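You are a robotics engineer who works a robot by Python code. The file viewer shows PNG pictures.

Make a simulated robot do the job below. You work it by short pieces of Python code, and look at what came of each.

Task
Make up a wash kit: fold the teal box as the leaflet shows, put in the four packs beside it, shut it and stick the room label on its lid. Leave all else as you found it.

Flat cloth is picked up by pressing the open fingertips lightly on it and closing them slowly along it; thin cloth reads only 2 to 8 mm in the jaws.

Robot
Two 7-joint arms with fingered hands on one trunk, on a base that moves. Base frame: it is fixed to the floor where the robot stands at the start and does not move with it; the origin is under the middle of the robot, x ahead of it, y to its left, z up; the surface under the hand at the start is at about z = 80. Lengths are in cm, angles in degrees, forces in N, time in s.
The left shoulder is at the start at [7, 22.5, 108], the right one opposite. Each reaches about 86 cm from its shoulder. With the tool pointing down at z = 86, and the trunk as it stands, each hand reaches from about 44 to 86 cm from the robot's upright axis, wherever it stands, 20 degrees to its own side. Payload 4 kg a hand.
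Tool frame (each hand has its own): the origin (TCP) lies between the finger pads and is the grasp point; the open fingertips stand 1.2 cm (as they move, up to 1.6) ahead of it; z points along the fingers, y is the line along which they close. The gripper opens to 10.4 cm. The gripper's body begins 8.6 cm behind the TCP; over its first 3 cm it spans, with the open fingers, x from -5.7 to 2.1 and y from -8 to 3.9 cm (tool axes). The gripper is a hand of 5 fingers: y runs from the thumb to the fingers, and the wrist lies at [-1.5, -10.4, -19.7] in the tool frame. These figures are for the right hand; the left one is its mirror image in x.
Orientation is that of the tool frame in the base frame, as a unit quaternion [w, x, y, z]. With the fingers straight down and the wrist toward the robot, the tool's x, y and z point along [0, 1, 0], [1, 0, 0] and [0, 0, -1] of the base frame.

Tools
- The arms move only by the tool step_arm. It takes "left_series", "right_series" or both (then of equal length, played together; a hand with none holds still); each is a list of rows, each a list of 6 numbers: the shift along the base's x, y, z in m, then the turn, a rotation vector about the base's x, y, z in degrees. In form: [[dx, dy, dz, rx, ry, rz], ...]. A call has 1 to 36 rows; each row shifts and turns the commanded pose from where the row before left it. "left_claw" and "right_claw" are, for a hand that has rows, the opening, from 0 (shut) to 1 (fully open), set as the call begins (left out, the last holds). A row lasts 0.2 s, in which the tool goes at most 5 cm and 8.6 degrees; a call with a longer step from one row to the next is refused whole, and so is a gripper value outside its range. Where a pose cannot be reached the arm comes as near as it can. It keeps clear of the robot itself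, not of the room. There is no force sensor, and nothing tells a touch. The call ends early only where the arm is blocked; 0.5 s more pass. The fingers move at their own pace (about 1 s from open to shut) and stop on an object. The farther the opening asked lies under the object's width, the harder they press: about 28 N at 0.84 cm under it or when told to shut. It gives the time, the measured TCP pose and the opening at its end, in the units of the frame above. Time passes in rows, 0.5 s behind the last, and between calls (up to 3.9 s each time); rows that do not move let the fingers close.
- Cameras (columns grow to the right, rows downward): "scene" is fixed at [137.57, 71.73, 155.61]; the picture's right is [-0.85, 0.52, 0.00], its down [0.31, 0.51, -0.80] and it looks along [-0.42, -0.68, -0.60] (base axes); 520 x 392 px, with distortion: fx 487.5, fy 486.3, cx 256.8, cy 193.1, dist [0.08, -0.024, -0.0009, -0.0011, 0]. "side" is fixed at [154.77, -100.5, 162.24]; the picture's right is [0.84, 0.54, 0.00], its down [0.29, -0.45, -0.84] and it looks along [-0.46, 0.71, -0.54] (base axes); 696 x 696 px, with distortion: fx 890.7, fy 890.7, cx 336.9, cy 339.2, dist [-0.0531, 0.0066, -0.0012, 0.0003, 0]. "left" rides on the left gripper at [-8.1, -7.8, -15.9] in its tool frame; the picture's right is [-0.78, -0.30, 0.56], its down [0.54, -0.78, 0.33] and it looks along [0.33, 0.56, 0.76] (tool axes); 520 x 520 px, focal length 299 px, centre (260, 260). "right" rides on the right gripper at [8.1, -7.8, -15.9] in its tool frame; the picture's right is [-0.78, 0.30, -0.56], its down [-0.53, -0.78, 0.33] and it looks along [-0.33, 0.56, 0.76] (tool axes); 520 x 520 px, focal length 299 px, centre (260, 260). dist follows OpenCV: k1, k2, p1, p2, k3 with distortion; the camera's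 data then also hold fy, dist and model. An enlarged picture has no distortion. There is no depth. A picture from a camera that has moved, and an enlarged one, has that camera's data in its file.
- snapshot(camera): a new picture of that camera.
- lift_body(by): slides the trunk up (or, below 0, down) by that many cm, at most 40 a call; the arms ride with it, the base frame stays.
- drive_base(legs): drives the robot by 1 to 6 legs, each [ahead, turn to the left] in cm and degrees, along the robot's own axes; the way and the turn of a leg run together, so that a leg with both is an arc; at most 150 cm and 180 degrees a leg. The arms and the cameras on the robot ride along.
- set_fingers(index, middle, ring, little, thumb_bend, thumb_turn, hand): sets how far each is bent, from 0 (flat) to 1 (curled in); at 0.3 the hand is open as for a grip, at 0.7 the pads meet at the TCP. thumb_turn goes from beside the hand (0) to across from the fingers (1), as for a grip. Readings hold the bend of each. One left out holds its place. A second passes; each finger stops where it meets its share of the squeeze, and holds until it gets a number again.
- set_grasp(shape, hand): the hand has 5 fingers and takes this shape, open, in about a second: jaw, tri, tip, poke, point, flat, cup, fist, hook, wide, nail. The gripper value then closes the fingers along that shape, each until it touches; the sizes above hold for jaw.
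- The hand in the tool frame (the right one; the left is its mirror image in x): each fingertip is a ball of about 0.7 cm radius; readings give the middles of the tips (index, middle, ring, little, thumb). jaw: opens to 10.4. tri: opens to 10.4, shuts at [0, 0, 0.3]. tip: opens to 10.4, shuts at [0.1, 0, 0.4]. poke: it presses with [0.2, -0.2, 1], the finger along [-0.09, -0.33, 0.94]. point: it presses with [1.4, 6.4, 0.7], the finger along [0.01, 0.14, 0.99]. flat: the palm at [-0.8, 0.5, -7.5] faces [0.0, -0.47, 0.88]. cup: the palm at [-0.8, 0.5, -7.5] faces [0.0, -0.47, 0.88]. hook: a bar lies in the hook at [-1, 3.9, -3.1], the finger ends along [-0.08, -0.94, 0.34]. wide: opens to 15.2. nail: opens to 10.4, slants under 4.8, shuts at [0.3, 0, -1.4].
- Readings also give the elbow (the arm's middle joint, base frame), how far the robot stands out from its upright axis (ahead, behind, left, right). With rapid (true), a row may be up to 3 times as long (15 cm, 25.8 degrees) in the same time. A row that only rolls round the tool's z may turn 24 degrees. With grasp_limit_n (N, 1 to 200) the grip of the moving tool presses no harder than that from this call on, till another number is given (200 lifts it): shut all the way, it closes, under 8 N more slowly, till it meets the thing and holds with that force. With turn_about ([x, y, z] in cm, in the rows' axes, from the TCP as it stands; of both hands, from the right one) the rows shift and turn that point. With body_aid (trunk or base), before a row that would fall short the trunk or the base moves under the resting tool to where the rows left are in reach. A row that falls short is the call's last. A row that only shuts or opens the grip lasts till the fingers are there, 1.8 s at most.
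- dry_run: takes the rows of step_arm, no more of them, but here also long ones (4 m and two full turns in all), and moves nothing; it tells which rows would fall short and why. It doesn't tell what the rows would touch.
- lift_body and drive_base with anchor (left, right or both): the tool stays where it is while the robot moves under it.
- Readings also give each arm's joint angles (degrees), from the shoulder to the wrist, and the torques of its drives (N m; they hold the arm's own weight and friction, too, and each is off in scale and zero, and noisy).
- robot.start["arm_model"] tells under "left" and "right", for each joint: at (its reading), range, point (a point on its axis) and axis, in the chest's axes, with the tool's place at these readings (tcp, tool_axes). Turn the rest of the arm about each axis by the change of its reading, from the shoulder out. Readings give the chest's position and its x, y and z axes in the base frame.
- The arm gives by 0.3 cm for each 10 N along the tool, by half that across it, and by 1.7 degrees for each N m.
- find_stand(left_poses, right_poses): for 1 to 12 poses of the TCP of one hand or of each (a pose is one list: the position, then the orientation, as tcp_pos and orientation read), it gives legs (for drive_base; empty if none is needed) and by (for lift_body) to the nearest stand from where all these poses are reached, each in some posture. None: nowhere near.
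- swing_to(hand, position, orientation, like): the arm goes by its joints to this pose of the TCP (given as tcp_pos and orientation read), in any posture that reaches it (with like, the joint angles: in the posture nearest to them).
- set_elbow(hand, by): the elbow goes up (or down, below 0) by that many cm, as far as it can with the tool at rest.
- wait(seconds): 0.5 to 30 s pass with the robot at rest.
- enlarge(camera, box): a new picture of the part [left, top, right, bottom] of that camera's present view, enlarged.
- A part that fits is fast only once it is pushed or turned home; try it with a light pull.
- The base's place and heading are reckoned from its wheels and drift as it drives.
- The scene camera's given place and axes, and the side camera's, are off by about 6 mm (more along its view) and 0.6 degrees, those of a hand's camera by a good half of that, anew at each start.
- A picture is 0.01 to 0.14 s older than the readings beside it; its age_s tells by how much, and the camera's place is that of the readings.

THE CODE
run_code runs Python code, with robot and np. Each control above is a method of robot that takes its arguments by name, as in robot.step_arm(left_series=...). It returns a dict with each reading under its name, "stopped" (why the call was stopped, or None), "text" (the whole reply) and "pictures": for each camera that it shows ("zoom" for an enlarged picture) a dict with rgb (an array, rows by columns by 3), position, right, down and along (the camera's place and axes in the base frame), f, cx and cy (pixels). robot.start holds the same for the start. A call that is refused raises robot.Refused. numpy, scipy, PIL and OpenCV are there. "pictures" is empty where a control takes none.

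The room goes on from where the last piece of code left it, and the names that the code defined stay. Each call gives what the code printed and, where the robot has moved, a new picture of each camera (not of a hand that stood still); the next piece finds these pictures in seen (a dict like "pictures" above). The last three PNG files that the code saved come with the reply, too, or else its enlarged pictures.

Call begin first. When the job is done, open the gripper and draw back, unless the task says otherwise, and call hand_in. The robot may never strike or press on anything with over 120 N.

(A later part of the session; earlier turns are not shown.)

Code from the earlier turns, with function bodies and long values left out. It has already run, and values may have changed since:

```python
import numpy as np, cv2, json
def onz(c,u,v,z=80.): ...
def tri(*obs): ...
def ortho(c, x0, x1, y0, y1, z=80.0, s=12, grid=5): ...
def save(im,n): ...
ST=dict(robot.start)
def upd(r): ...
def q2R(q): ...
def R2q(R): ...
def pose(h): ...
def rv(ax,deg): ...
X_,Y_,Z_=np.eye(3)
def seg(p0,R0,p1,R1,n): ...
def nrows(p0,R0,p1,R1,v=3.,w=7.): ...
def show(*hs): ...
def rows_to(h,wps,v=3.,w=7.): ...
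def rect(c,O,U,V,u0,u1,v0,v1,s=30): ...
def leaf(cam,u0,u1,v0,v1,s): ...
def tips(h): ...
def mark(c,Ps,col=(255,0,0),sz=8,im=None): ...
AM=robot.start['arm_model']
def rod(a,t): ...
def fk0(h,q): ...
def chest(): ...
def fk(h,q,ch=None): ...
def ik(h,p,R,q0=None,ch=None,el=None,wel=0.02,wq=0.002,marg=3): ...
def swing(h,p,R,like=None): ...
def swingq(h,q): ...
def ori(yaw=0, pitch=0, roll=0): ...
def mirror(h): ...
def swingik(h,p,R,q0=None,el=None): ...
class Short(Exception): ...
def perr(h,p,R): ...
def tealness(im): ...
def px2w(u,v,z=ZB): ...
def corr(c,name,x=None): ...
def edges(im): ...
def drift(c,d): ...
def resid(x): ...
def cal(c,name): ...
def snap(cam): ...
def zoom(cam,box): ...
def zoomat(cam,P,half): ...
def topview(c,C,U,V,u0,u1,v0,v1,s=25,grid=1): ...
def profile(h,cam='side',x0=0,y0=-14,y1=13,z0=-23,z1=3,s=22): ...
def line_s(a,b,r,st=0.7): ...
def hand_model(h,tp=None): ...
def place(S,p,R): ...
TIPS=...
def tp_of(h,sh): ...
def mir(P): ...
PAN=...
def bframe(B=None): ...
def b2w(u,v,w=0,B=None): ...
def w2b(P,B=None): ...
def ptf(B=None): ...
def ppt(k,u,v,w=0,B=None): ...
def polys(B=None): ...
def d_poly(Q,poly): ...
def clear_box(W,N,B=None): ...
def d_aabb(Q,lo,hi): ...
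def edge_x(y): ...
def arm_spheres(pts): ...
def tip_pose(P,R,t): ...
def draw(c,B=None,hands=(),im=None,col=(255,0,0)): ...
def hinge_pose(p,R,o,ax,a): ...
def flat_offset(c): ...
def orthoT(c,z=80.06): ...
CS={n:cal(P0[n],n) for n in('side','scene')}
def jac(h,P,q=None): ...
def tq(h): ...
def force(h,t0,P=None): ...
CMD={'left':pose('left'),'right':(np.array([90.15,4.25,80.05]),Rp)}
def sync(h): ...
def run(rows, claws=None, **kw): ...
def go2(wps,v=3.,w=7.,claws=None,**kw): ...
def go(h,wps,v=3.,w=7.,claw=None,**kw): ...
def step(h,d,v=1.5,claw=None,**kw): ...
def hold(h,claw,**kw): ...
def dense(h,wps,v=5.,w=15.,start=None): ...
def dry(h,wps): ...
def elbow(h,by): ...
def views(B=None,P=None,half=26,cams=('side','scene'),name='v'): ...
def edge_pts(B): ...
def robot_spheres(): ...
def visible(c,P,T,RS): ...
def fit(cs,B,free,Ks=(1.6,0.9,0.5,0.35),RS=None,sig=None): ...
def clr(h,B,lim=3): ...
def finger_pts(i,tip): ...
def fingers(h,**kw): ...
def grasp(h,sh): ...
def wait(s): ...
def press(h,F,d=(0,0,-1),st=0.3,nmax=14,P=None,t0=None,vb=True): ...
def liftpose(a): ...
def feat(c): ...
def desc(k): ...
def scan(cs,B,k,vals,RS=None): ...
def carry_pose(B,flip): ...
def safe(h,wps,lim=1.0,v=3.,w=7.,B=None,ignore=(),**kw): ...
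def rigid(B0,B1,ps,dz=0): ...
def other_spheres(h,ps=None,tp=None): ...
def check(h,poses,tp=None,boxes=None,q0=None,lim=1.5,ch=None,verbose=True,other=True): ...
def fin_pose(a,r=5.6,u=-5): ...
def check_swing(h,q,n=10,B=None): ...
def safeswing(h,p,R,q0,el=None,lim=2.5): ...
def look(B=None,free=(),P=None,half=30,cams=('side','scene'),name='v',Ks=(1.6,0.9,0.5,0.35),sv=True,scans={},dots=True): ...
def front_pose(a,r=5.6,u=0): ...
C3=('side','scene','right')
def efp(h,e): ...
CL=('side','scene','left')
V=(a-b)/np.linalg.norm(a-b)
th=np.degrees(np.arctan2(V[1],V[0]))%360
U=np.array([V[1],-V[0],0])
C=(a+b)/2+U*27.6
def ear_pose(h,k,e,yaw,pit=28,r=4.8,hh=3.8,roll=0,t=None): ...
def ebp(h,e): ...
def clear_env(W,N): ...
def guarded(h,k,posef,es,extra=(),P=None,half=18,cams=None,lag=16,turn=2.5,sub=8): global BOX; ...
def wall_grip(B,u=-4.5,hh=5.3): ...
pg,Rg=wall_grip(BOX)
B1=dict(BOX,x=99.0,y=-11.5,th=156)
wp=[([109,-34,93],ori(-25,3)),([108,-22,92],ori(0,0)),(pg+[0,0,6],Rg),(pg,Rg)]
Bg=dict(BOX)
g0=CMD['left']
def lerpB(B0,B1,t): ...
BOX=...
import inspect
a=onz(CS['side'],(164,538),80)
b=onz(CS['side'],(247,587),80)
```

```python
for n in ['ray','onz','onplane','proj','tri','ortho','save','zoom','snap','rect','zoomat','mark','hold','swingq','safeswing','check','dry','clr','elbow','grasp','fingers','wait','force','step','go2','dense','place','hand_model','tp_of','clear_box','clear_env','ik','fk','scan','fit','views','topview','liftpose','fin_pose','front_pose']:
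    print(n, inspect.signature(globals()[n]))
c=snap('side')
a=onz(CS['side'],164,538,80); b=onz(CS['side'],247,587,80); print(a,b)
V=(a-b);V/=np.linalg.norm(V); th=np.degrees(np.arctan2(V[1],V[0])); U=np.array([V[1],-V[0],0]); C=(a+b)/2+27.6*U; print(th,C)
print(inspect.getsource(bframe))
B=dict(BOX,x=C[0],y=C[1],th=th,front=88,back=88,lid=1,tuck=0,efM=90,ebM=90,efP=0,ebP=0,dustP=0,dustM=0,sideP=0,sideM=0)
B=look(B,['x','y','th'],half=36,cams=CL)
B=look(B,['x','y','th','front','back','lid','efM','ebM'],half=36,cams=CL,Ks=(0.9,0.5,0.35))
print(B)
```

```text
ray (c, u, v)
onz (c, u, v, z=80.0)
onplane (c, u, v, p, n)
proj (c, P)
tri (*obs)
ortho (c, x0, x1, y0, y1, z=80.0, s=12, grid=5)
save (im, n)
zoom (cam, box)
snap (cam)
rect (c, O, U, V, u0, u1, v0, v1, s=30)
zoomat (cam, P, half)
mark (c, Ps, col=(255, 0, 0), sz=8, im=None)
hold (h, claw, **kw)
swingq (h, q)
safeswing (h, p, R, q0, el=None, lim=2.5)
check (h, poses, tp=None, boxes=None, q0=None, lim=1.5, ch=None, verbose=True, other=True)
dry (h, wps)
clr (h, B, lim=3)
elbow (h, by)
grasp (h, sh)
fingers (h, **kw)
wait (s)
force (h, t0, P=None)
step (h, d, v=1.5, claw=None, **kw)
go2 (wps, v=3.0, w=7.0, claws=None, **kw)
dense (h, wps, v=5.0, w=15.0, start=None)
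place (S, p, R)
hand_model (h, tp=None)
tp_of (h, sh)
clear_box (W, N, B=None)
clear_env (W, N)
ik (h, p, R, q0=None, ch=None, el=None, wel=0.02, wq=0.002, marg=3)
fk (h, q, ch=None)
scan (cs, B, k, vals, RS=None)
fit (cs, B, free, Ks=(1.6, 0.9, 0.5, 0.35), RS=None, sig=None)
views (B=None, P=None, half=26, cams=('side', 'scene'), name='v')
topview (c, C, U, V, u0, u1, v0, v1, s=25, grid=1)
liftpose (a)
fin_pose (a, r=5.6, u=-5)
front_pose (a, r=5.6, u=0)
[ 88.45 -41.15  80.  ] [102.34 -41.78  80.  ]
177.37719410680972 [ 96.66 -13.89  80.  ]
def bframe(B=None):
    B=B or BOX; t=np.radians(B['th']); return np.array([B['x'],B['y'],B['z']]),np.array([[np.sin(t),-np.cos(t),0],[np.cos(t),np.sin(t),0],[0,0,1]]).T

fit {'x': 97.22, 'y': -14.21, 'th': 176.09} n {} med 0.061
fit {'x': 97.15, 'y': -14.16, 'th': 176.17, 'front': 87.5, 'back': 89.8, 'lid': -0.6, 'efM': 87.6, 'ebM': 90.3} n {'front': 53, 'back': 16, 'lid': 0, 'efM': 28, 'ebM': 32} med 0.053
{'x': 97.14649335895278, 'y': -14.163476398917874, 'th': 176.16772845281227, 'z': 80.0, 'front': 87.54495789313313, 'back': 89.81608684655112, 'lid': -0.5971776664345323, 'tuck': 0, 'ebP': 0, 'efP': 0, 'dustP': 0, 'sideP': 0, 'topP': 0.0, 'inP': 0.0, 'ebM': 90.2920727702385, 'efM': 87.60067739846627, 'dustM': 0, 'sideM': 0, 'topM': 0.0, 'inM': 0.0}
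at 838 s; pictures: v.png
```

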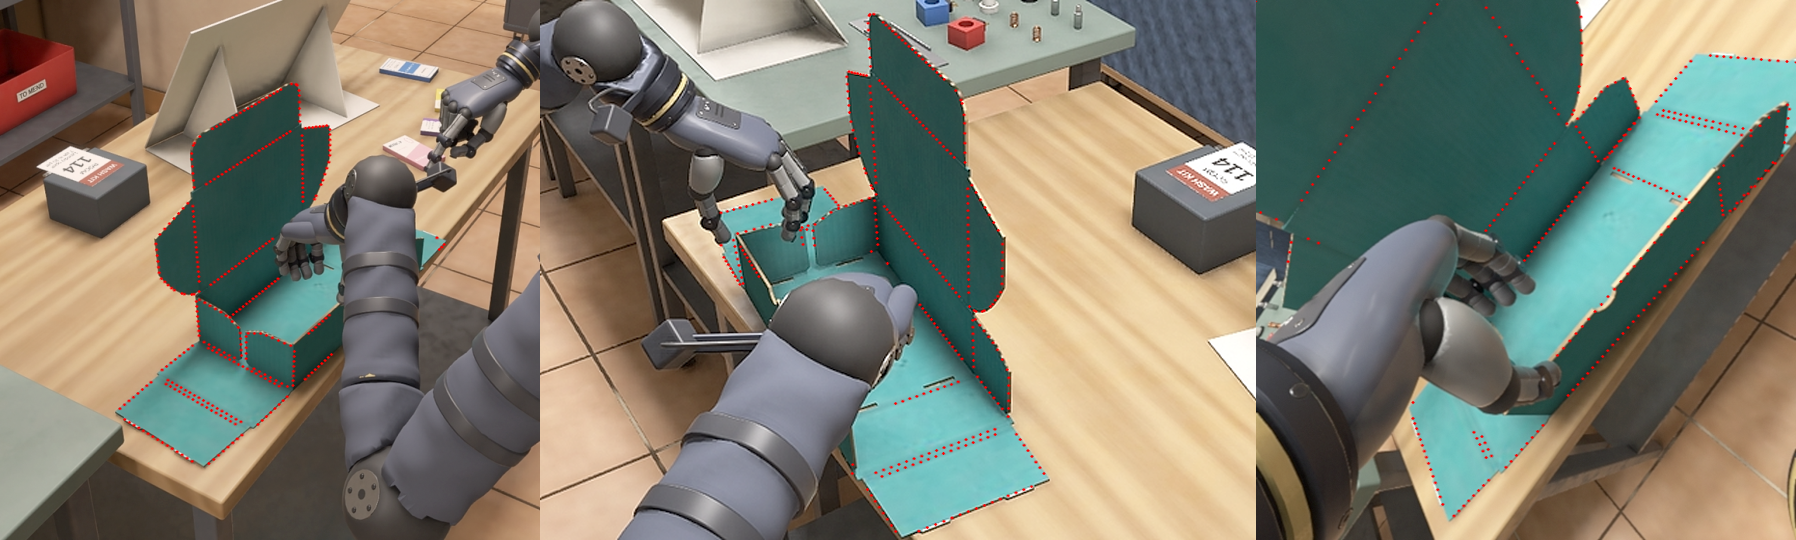

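```python
BOX=dict(B,lid=0.5,back=89)
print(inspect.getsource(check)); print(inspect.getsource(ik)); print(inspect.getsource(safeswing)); print(TIPS)
es=[-20,0,20,40,60,80,100,114]
res=check('right',[ebp('right',e) for e in es],boxes=[dict(BOX,ebP=max(e,0)) for e in es],other=False)
es=[-25,0,20,40,60,80,100,114]
res=check('right',[efp('right',e) for e in es],boxes=[dict(BOX,efP=max(e,0),ebP=90) for e in es],other=False)
```

```text
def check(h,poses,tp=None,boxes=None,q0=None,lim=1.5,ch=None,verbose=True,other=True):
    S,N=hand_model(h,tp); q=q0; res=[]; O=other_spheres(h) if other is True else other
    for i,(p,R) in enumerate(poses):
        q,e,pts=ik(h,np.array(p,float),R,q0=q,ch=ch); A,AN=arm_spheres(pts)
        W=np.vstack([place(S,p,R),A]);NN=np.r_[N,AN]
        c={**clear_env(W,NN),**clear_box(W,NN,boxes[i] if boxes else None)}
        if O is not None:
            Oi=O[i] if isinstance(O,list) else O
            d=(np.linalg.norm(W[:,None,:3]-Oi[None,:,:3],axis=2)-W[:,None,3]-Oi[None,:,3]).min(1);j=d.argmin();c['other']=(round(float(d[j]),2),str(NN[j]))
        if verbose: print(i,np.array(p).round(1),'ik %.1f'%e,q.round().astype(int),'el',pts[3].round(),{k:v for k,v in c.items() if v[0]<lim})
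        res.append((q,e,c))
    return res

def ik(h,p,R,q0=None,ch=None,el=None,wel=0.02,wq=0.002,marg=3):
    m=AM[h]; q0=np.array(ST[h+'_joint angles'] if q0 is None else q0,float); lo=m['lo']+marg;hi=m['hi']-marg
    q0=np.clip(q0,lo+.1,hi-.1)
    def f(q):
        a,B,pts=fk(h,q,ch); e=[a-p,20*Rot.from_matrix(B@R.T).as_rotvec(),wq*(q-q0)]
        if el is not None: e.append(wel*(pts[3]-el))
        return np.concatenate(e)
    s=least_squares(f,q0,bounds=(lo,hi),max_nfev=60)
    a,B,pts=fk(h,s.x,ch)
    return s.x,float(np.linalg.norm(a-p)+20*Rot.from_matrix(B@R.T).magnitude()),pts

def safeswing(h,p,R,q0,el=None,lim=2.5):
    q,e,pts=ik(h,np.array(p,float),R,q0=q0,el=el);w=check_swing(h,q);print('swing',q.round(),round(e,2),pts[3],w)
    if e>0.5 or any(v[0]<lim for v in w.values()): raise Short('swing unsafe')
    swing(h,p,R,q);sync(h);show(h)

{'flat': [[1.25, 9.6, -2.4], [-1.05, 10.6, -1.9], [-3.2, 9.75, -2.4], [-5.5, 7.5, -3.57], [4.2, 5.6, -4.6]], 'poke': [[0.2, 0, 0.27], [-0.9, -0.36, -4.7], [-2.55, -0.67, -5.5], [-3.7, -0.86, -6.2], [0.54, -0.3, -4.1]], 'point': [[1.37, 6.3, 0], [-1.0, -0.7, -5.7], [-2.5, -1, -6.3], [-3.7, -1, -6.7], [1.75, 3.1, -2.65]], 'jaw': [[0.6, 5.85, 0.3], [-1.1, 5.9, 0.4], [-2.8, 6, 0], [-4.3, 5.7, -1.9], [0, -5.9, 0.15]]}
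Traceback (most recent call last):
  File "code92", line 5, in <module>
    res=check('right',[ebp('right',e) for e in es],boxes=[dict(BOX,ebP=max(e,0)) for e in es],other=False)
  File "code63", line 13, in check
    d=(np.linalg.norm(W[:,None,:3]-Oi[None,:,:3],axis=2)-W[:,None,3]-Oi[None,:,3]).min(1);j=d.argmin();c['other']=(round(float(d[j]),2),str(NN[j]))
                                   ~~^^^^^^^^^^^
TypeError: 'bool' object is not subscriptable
at 838 s; pictures: none, as the robot has not moved
```

```python
es=[-20,0,20,40,60,80,100,114]
res=check('right',[ebp('right',e) for e in es],boxes=[dict(BOX,ebP=max(e,0)) for e in es],other=None)
es=[-25,0,20,40,60,80,100,114]
res=check('right',[efp('right',e) for e in es],boxes=[dict(BOX,efP=max(e,0),ebP=90) for e in es],other=None)
print(AM['right']['lo'],AM['right']['hi'])
```

```text
0 [85.1  9.4 80.8] ik 7.7 [  67   10  -54    7   91  -88 -107] el [112.  16. 112.] {'table': (1.33, 'index3'), 'leaf': (1.42, 'cuff')}
1 [88.  10.3 80.7] ik 4.3 [  65   12  -51    7   94  -89 -103] el [113.  17. 111.] {'table': (1.37, 'index3'), 'ebP': (0.01, 'index3'), 'sideP': (1.28, 'index3')}
2 [90.7 10.  80.8] ik 0.8 [  63   13  -48    7   96  -90 -102] el [113.  18. 111.] {'ebP': (0.02, 'index3'), 'sideP': (1.41, 'index3')}
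3 [93.   9.1 80.9] ik 2.9 [  62   13  -46    5   99  -90 -103] el [113.  18. 110.] {'ebP': (0.03, 'index3')}
4 [94.7  7.6 81.1] ik 6.9 [  60   13  -45    5  103  -89 -104] el [114.  18. 109.] {'ebP': (0.04, 'index3')}
5 [95.7  5.7 81.2] ik 9.8 [  58   13  -43    5  106  -88 -108] el [114.  18. 108.] {'ebP': (0.05, 'index3')}
6 [96.1  3.7 81.2] ik 11.5 [  56   12  -41    5  109  -86 -110] el [115.  17. 107.] {'ebP': (0.07, 'index3')}
7 [96.   2.4 81.2] ik 12.2 [  56   11  -41    5  110  -84 -108] el [115.  17. 107.] {'ebP': (0.08, 'index3')}
0 [113.5   4.7  81.5] ik 0.0 [-34  13  -3 128  32 -38 -28] el [159.  19.  96.] {}
1 [111.6   5.6  81.6] ik 0.0 [-30  14  -2 126  34 -39 -27] el [157.  19.  95.] {'efP': (0.09, 'index3')}
2 [109.3   6.4  81.7] ik 0.0 [-23  23  -4 121  47 -41 -32] el [153.  25.  95.] {'efP': (0.09, 'index3')}
3 [106.9   6.5  81.7] ik 0.0 [-15  29  -6 115  61 -44 -41] el [148.  27.  96.] {'efP': (0.08, 'index3')}
4 [104.8   5.9  81.6] ik 0.0 [ -7  31  -9 107  71 -49 -51] el [144.  28.  96.] {'efP': (0.07, 'index3')}
5 [102.9   4.8  81.4] ik 0.0 [  1  30 -12 100  78 -56 -60] el [140.  28.  95.] {'efP': (0.06, 'index3')}
6 [101.6   3.4  81.1] ik 0.0 [  9  29 -16  93  82 -62 -67] el [136.  27.  96.] {'efP': (0.05, 'index3')}
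7 [101.2   2.2  81.1] ik 0.0 [ 12  27 -18  90  83 -66 -70] el [135.  26.  96.] {'efP': (0.04, 'index3')}
[ -66.  -23. -147.    2. -164. -115. -172.] [170. 147. 147. 144. 164. 115. 172.]
at 838 s; pictures: none, as the robot has not moved
```

```python
def pin_pose(h,u,v,z,yaw,pit=18,B=None,roll=0):
    P=b2w(u,v,0,B or BOX); P[2]=z
    return tip_pose(P,ori(yaw,pit,roll),tp_of(h,'poke')[0])
def rotB(B,u,v,th):
    P=b2w(u,v,0,B); B2=dict(B,th=th); Q=b2w(u,v,0,B2); B2['x']+=P[0]-Q[0]; B2['y']+=P[1]-Q[1]; return B2
B155=rotB(BOX,3.5,0,156)
for yaw in (-60,-70,-84):
    print(yaw)
    check('left',[pin_pose('left',3.5,0,80.87,yaw)]*2,tp=tp_of('left','poke'),boxes=[BOX,B155],lim=3,other=None)
B0=BOX; BOX=B155
es=[-20,0,20,40,60,80,100,114]
res=check('right',[ebp('right',e) for e in es],boxes=[dict(BOX,efP=90,ebP=max(e,0)) for e in es],other=None)
BOX=B0
print(B155)
```

```text
-60
0 [ 97.2 -10.8  81.1] ik 0.0 [ 24  23 -44  90  57 -43 -29] el [128. -45.  97.] {'table': (0.3, 'index3'), 'base': (0.07, 'index3'), 'front': (1.39, 'thumb0')}
1 [ 97.2 -10.8  81.1] ik 0.0 [ 24  23 -44  90  57 -43 -30] el [128. -45.  97.] {'table': (0.3, 'index3'), 'base': (0.07, 'index3'), 'front': (0.07, 'thumb0')}
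-70
0 [ 97.2 -10.8  81.1] ik 0.0 [ 23  16 -34  85  65 -55 -50] el [128. -42.  95.] {'table': (0.3, 'index3'), 'base': (0.07, 'index3'), 'front': (2.28, 'thumb0'), 'back': (2.81, 'little1'), 'lid': (2.7, 'palm')}
1 [ 97.2 -10.8  81.1] ik 0.0 [ 23  16 -34  85  65 -55 -50] el [128. -42.  95.] {'table': (0.3, 'index3'), 'base': (0.07, 'index3'), 'front': (0.64, 'thumb0')}
-84
0 [ 97.2 -10.8  81.1] ik 0.0 [ 27  10 -27  75  70 -70 -68] el [126. -38.  96.] {'table': (0.3, 'index3'), 'base': (0.07, 'index3'), 'back': (2.58, 'little1'), 'lid': (2.12, 'palm')}
1 [ 97.2 -10.8  81.1] ik 0.0 [ 27  10 -27  75  70 -70 -68] el [126. -38.  96.] {'table': (0.3, 'index3'), 'base': (0.07, 'index3'), 'front': (1.71, 'thumb0'), 'back': (2.98, 'little1')}
0 [92.8 12.4 80.8] ik 0.0 [ 50  21 -29  33  80 -92 -85] el [118.  23. 106.] {'table': (1.33, 'index3')}
1 [95.8 12.2 80.7] ik 0.0 [ 36  28 -23  56  83 -87 -71] el [124.  26. 101.] {'table': (1.37, 'index3'), 'ebP': (0.01, 'index3'), 'sideP': (1.28, 'index3')}
2 [98.2 11.1 80.8] ik 0.0 [ 26  30 -19  70  83 -81 -63] el [128.  28.  99.] {'ebP': (0.02, 'index3'), 'sideP': (1.41, 'index3')}
3 [100.1   9.4  80.9] ik 0.0 [ 17  31 -16  83  81 -74 -57] el [132.  28.  98.] {'ebP': (0.03, 'index3')}
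4 [101.2   7.4  81.1] ik 0.0 [  9  31 -13  93  75 -65 -51] el [136.  28.  96.] {'ebP': (0.04, 'index3')}
5 [101.5   5.3  81.2] ik 0.0 [  4  29 -13  99  69 -58 -50] el [139.  27.  95.] {'ebP': (0.05, 'index3')}
6 [101.1   3.3  81.2] ik 0.0 [  2  25 -13 102  64 -53 -48] el [140.  25.  94.] {'ebP': (0.07, 'index3')}
7 [100.6   2.1  81.2] ik 0.0 [  2  23 -13 103  59 -52 -44] el [140.  24.  94.] {'ebP': (0.08, 'index3')}
{'x': np.float64(95.95684074523557), 'y': np.float64(-13.868711565088791), 'th': 156, 'z': 80.0, 'front': 87.54495789313313, 'back': 89, 'lid': 0.5, 'tuck': 0, 'ebP': 0, 'efP': 0, 'dustP': 0, 'sideP': 0, 'topP': 0.0, 'inP': 0.0, 'ebM': 90.2920727702385, 'efM': 87.60067739846627, 'dustM': 0, 'sideM': 0, 'topM': 0.0, 'inM': 0.0}
at 838 s; pictures: none, as the robot has not moved
```

```python
sync('left');sync('right')
p,R=pose('left')
safe('left',[(p+[0,0,3],R)])
grasp('left','poke')
print(ST['left_fingertips'])
safe('left',[pin_pose('left',2,-1.5,94,-60),pin_pose('left',3.5,0,90,-84),pin_pose('left',3.5,0,82.0,-84)],ignore=('base','table'))
show('left') 
go('left',[pin_pose('left',3.5,0,81.3,-84)],v=1)
T0L=press('left',15)
BOX=look(BOX,['x','y','th','back','lid'],half=30,cams=C3,Ks=(0.9,.5,.35))
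```

```text
[[-0.22, 0.36, 0.48], [0.88, -0.25, -4.49], [2.45, -0.81, -4.92], [3.88, -0.85, -5.37], [-1.17, 0.09, -3.73]]
left [ 97.43 -10.46  82.21] z [-0.03  0.31 -0.95] y [-0.1   0.94  0.31] w 0.0 J [34.9, 21.0, -46.7, 77.0, 85.4, -57.1, -63.2] el [123.31, -43.39, 99.45]
0 tip [ 97.41 -10.58  80.9 ] F [ 0.6 -0.7  2.5]
1 tip [ 97.41 -10.48  80.99] F [ 0.4 -1.7  8. ]
2 tip [ 97.39 -10.47  80.97] F [ 1.8 -2.1 14.1]
3 tip [ 97.36 -10.6   80.87] F [ 3.2 -3.4 19.6]
fit {'x': 97.05, 'y': -14.16, 'th': 176.16, 'back': 90.4, 'lid': -1.1} n {'back': 9, 'lid': 0} med 0.054
at 846 s; pictures: scene, left, side, v.png
```

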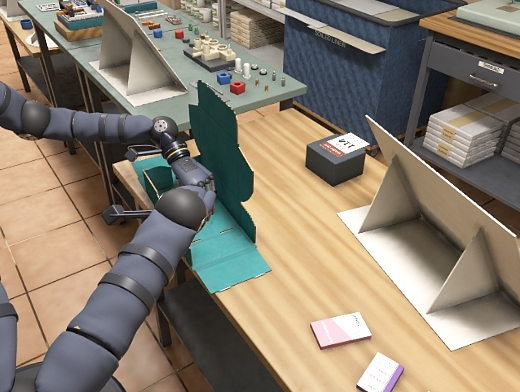

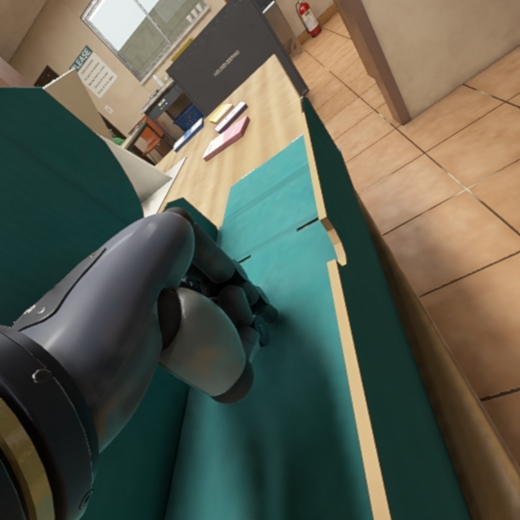

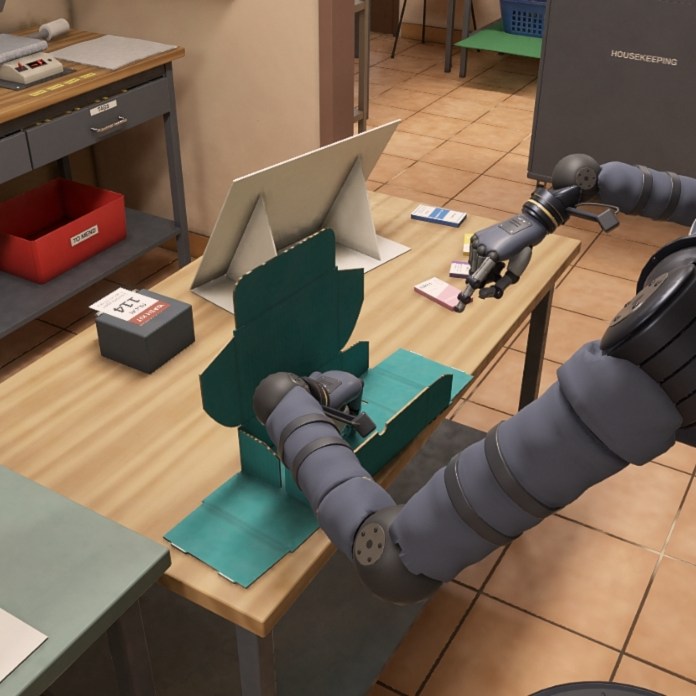

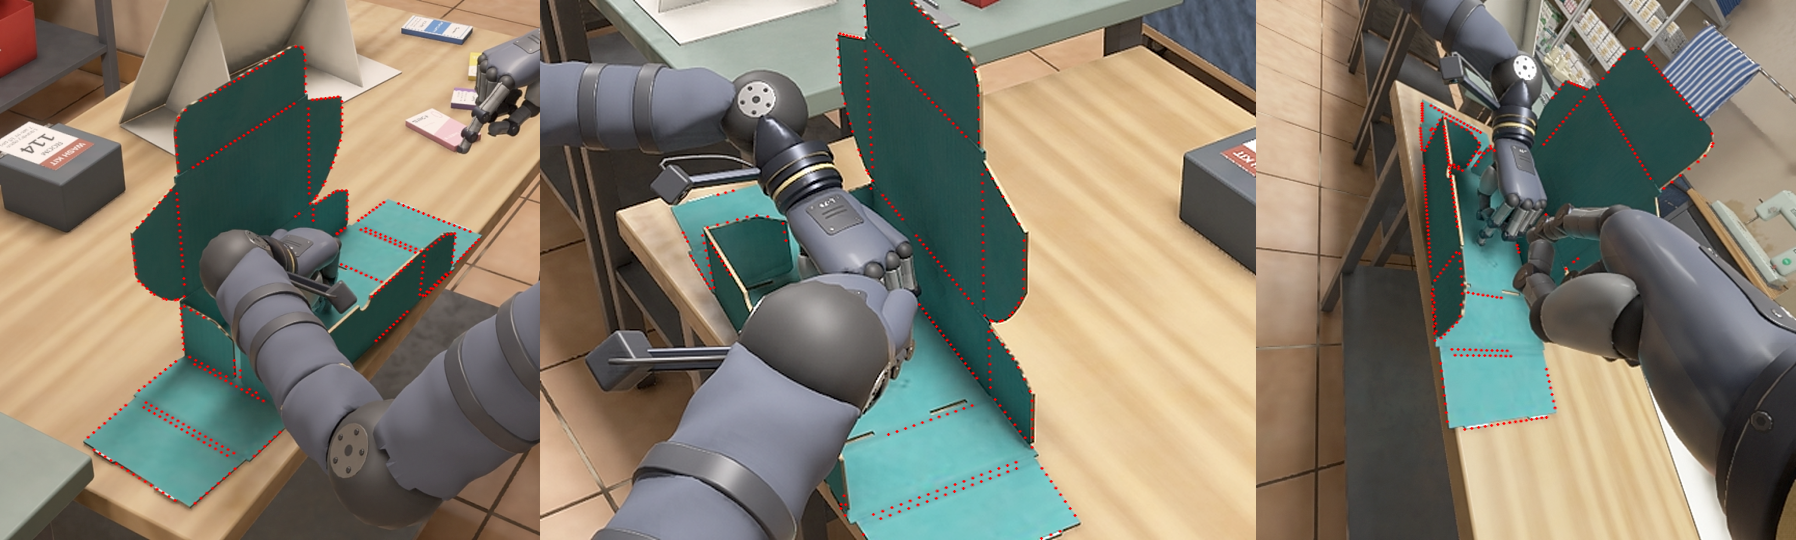

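```python
p,R=efp('right',-25)
safe('right',[(p+[0,0,12],R),(p,R)])
show('right')
ok=guarded('right','efP',efp,[-25,10,40,70],extra=('front',),P=b2w(13,-3,3),half=18,cams=('side','scene','left','right'))
```

```text
BAD (2, [112.1, 5.9, 94.1], 1.2, {})
BAD (3, [113.4, 4.7, 93.5], 3.5, {})
BAD (4, [113.4, 4.7, 90.5], 0.8, {})
Traceback (most recent call last):
  File "code96", line 3, in <module>
    safe('right',[(p+[0,0,12],R),(p,R)])
    ~~~~^^^^^^^^^^^^^^^^^^^^^^^^^^^^^^^^
  File "code50", line 10, in safe
    raise Short('unsafe path')
Short: unsafe path
at 846 s; pictures: none, as the robot has not moved
```

```python
p,R=efp('right',-25)
safe('right',[(np.array([110,12,89.]),ori(45,20)),(p+[-0.5,3,4],R),(p,R)])
show('right')
ok=guarded('right','efP',efp,[-25,10,40,70],extra=('front',),P=b2w(13,-3,3),half=18,cams=('side','scene','left','right'))
```

```text
right [113.59   4.82  81.75] z [-0.34 -0.16 -0.93] y [-0.83 -0.41  0.38] w 9.57 J [-32.6, 20.7, -7.9, 127.9, 24.7, -33.5, -14.1] el [157.53, 23.16, 96.95]
scan efP 10.0 15.8 next 12.3
fit {'x': 97.13, 'y': -14.18, 'th': 176.35, 'efP': 10.1, 'front': 88.3} n {'efP': 42, 'front': 89} med 0.056
  cmd 10 tip [1.39, 6.15, 0.03]
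scan efP 40.11741740127853 15.5 next 8.0
fit {'x': 97.07, 'y': -14.23, 'th': 176.15, 'efP': 37.2, 'front': 90.2} n {'efP': 41, 'front': 116} med 0.06
  cmd 40 tip [1.33, 6.23, 0.08]
scan efP 69.1938983297395 18.2 next 8.9
fit {'x': 97.04, 'y': -14.23, 'th': 176.07, 'efP': 69.4, 'front': 89.5} n {'efP': 49, 'front': 118} med 0.066
  cmd 70 tip [1.42, 6.36, -0.03]
at 853 s; pictures: scene, right, side, v.png
```

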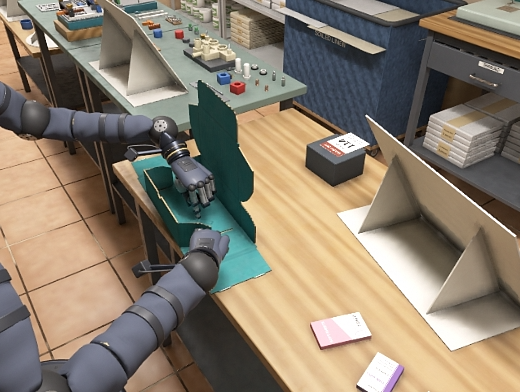

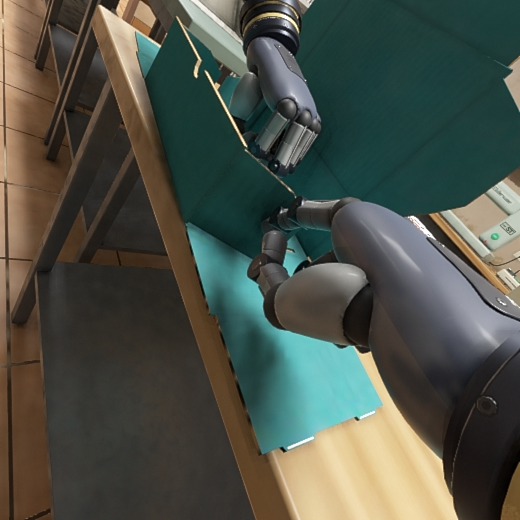

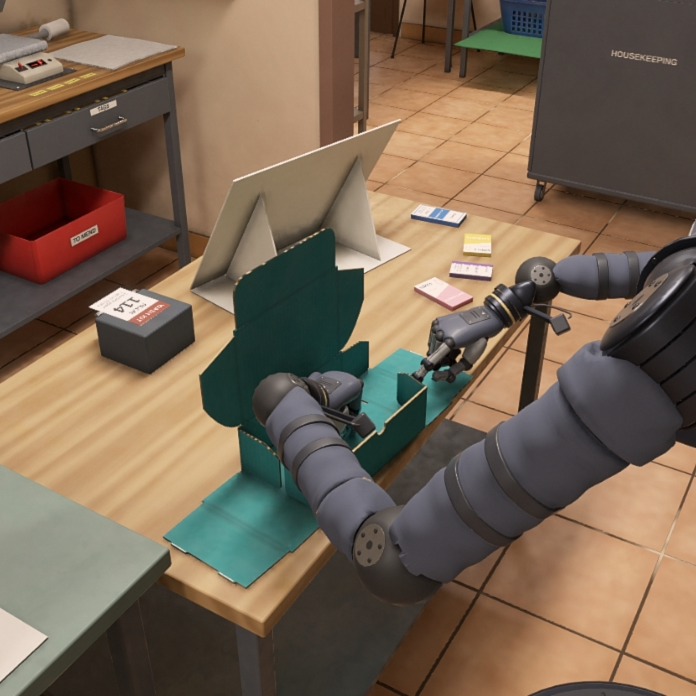

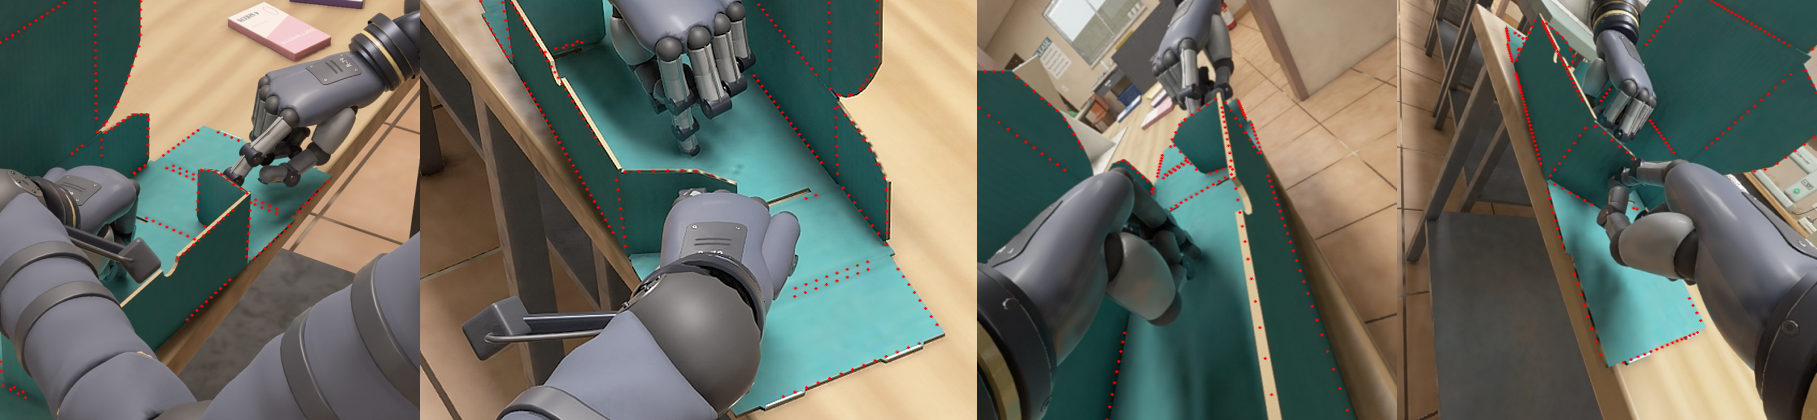

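```python
C4=('side','scene','left','right')
ok=guarded('right','efP',efp,[70,95,115],extra=('front',),P=b2w(13,-3,3),half=18,cams=C4)
if ok:
    wait(15)
    go('right',[efp('right',e) for e in (105,95,85,75,65)],v=1.5,w=5)
    BOX=look(BOX,['x','y','th','efP','front'],P=b2w(13,-3,3),half=18,scans={'efP':(66,116)},cams=C4,Ks=(1.2,.7,.4))
```

```text
scan efP 93.38288348926449 17.8 next 8.7
fit {'x': 97.07, 'y': -14.19, 'th': 176.2, 'efP': 93.9, 'front': 89.5} n {'efP': 57, 'front': 128} med 0.06
  cmd 95 tip [1.31, 6.26, -0.03]
scan efP 109.87449278077023 17.1 next 12.3
fit {'x': 97.06, 'y': -14.13, 'th': 176.23, 'efP': 113.5, 'front': 88.2} n {'efP': 56, 'front': 127} med 0.049
  cmd 115 tip [1.38, 6.32, -0.02]
scan efP 84.0 15.3 next 9.7
fit {'x': 97.07, 'y': -14.35, 'th': 176.32, 'efP': 84.1, 'front': 86.2} n {'efP': 59, 'front': 125} med 0.06
at 873 s; pictures: scene, right, left, side, v.png
```

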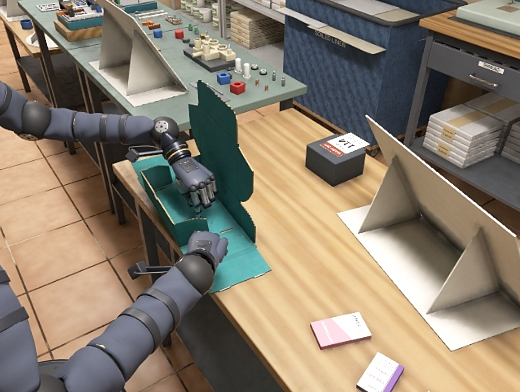

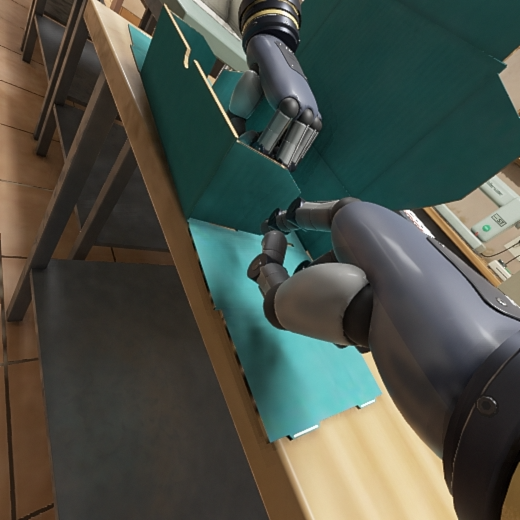

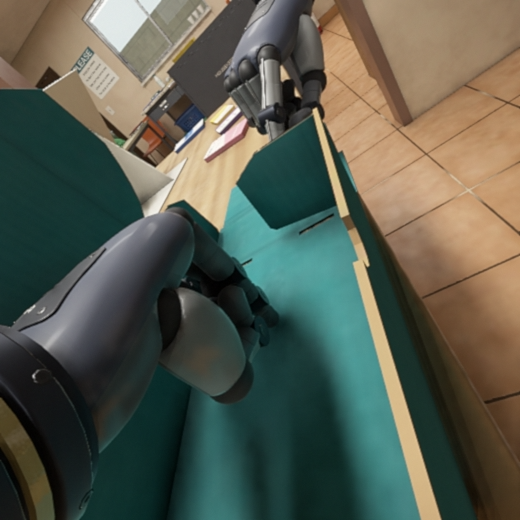

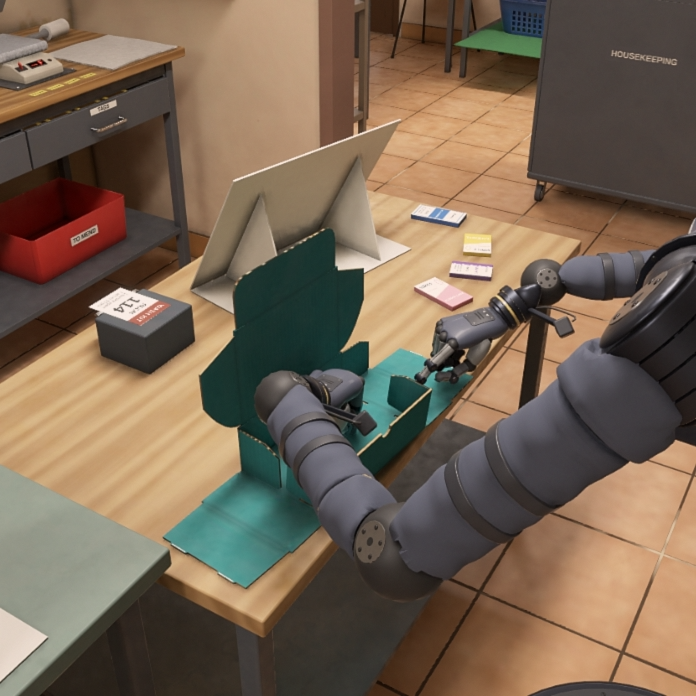

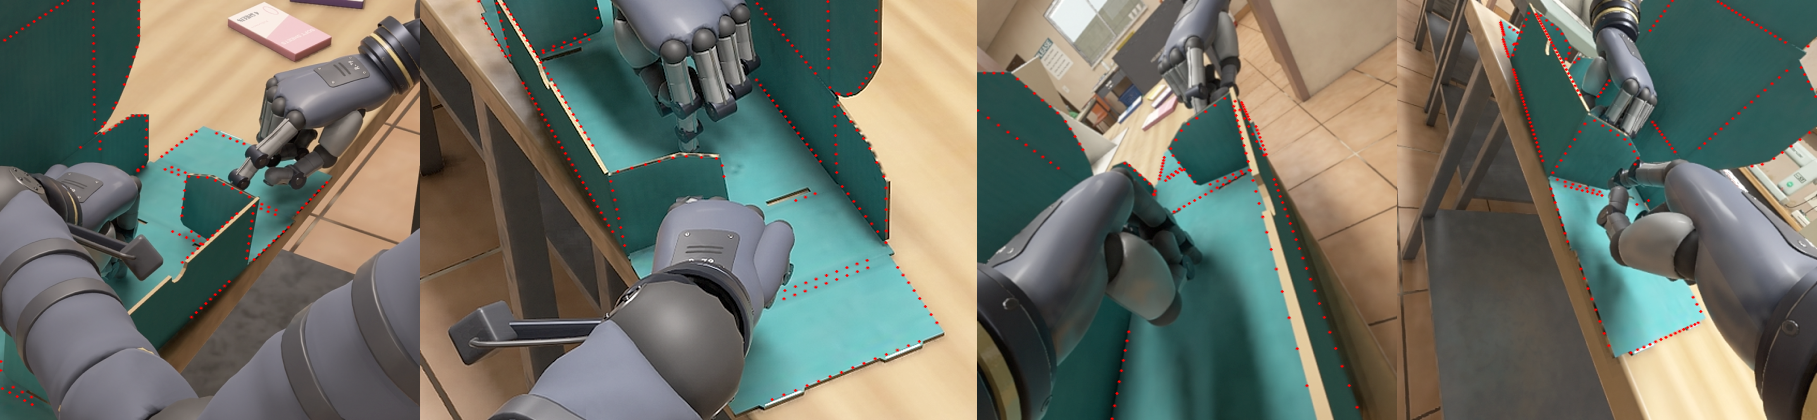

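```python
go('right',[efp('right',e) for e in (75,85,95,105,113,120)],v=1.2,w=5)
BOX=look(BOX,['x','y','th','efP','front'],P=b2w(13,-3,3),half=18,scans={'efP':(100,130)},cams=C4,Ks=(1.2,.7,.4),sv=False)
wait(15)
go('right',[efp('right',e) for e in (113,105,95,85,75,65)],v=1.5,w=5)
BOX=look(BOX,['x','y','th','efP','front'],P=b2w(13,-3,3),half=18,scans={'efP':(66,116)},cams=C4,Ks=(1.2,.7,.4))
```

```text
scan efP 116.0 17.0 next 10.1
fit {'x': 97.05, 'y': -14.26, 'th': 176.26, 'efP': 117.4, 'front': 86.1} n {'efP': 57, 'front': 131} med 0.057
scan efP 92.0 16.6 next 9.7
fit {'x': 97.08, 'y': -14.37, 'th': 176.29, 'efP': 91.0, 'front': 84.9} n {'efP': 63, 'front': 132} med 0.055
at 891 s; pictures: scene, right, side, v.png
```

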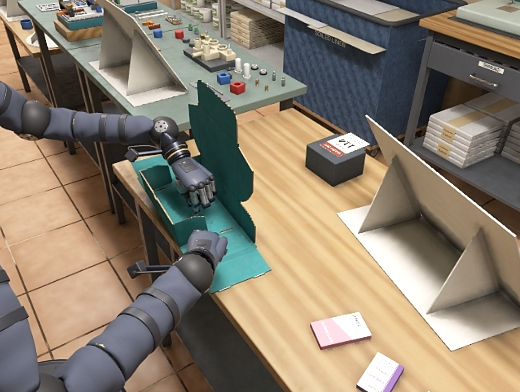

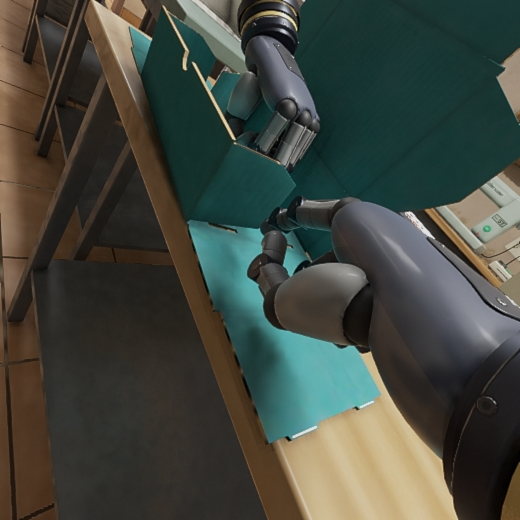

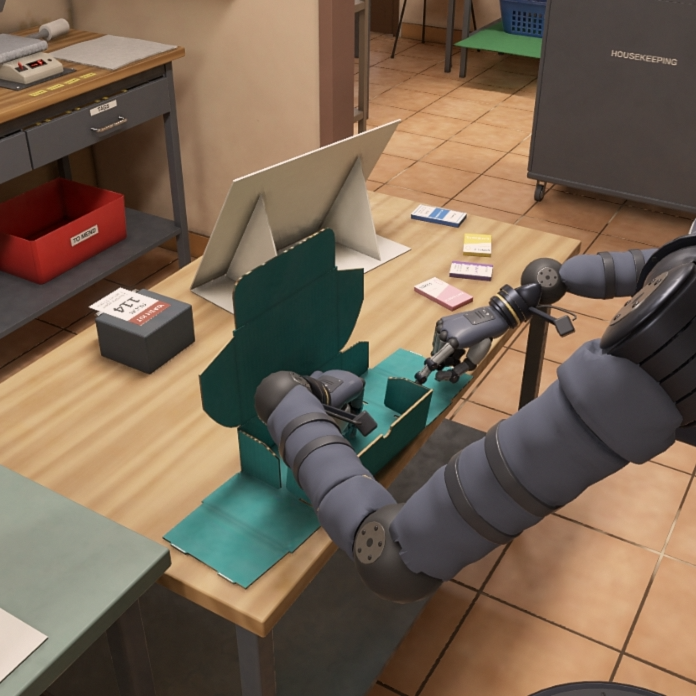

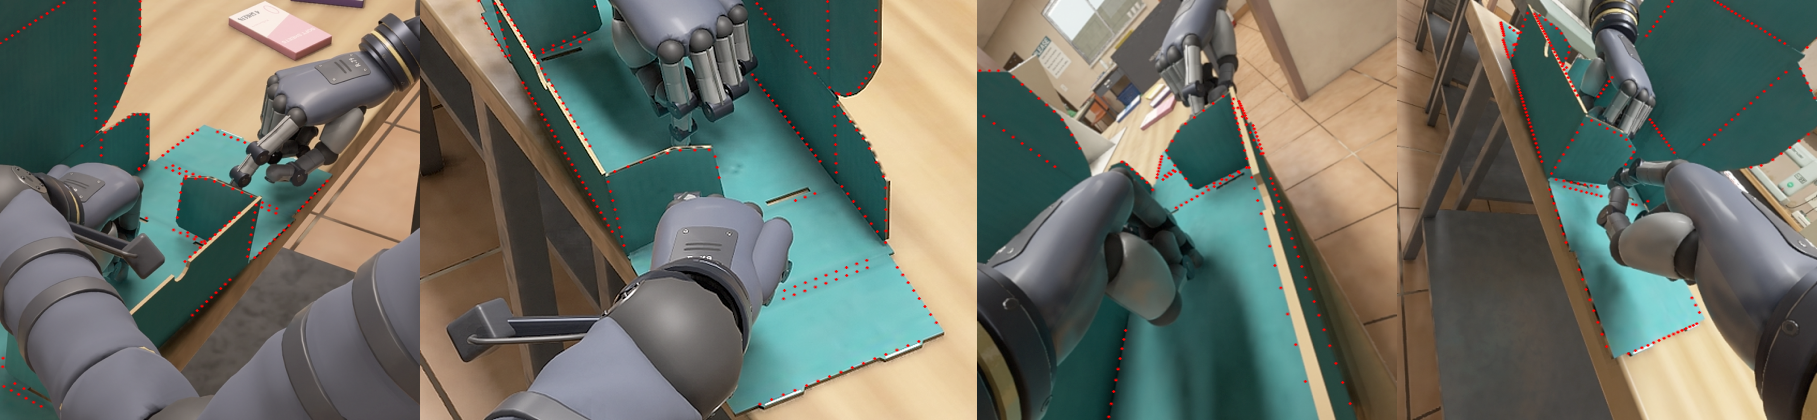

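```python
TP_={h:tp_of(h,'point')[0] for h in('left','right')}
def sty(h,P,yaw,pit,roll=0): return tip_pose(P,ori(yaw,pit,roll),TP_[h])
P=b2w(22.5,3.5,0);P[2]=81.25
safe('right',[sty('right',P+[3,0,5],68,18),sty('right',P,70,15)],lim=0.3)
T0R=press('right',4,st=0.2)
step('left',[0,0,0.9]); print('pin F',force('left',T0L), tips('left')[0])
```

```text
0 tip [95.02  8.61 80.94] F [-0.2  0.3  0.3]
1 tip [95.11  8.49 80.78] F [0.4 1.  1.8]
2 tip [94.97  8.62 80.76] F [0.9 1.5 3.4]
3 tip [94.97  8.59 80.76] F [1.1 1.8 4.4]
pin F [1.22 0.81 4.64] [ 97.81 -11.11  81.09]
at 898 s; pictures: scene, right, side
```

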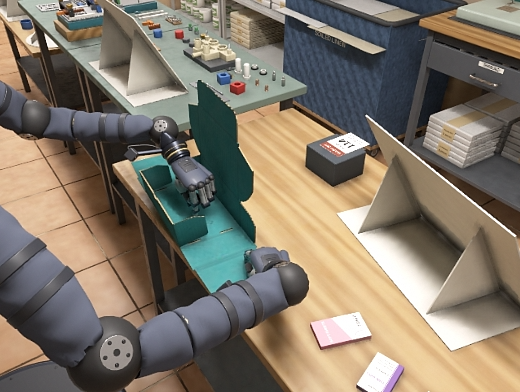

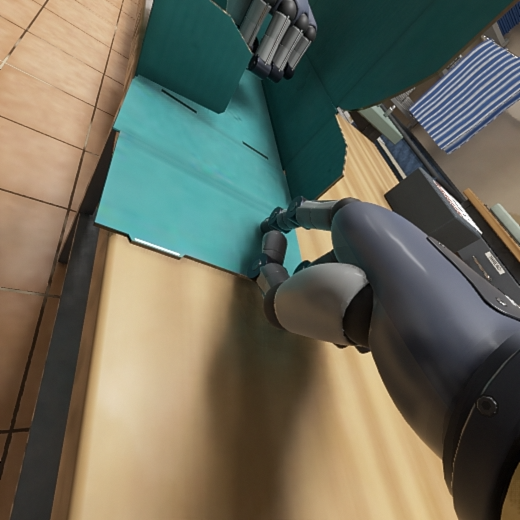

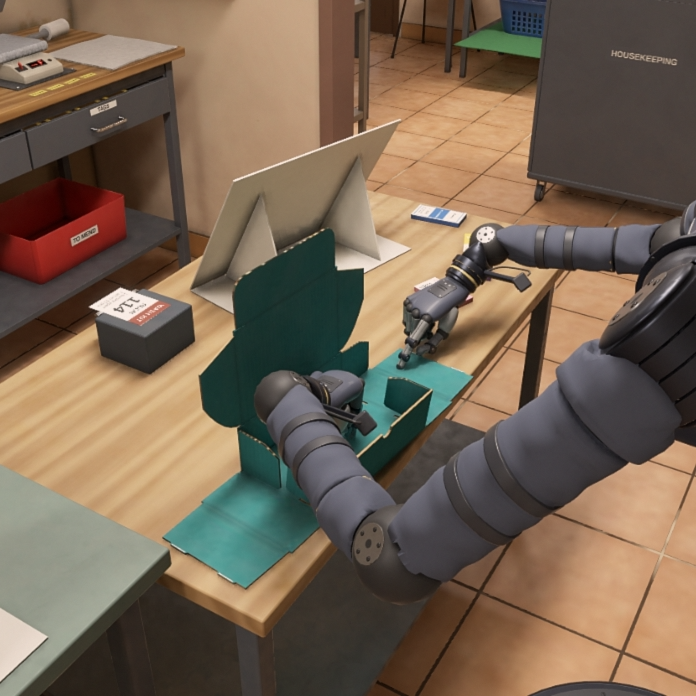

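```python
o=np.array(tips('left')[0]); print(CMD['right'])
p,R=CMD['right']
go('right',[hinge_pose(p,R,o,Z_,-a) for a in (3,6,9,12)],v=1,w=3)
BOX=look(rotB(BOX,3.2,-0.5,BOX['th']-11),['x','y','th'],half=30,cams=C3)
print(force('right',T0R),force('left',T0L))
```

```text
(array([95.84, 14.49, 78.62]), array([[ 0.94, -0.33, -0.09],
       [-0.34, -0.91, -0.24],
       [ 0.  ,  0.26, -0.97]]))
fit {'x': 96.88, 'y': -13.8, 'th': 171.62} n {} med 0.115
[-2.58 -2.58  2.8 ] [1.21 1.24 5.2 ]
at 900 s; pictures: scene, right, side, v.png
```

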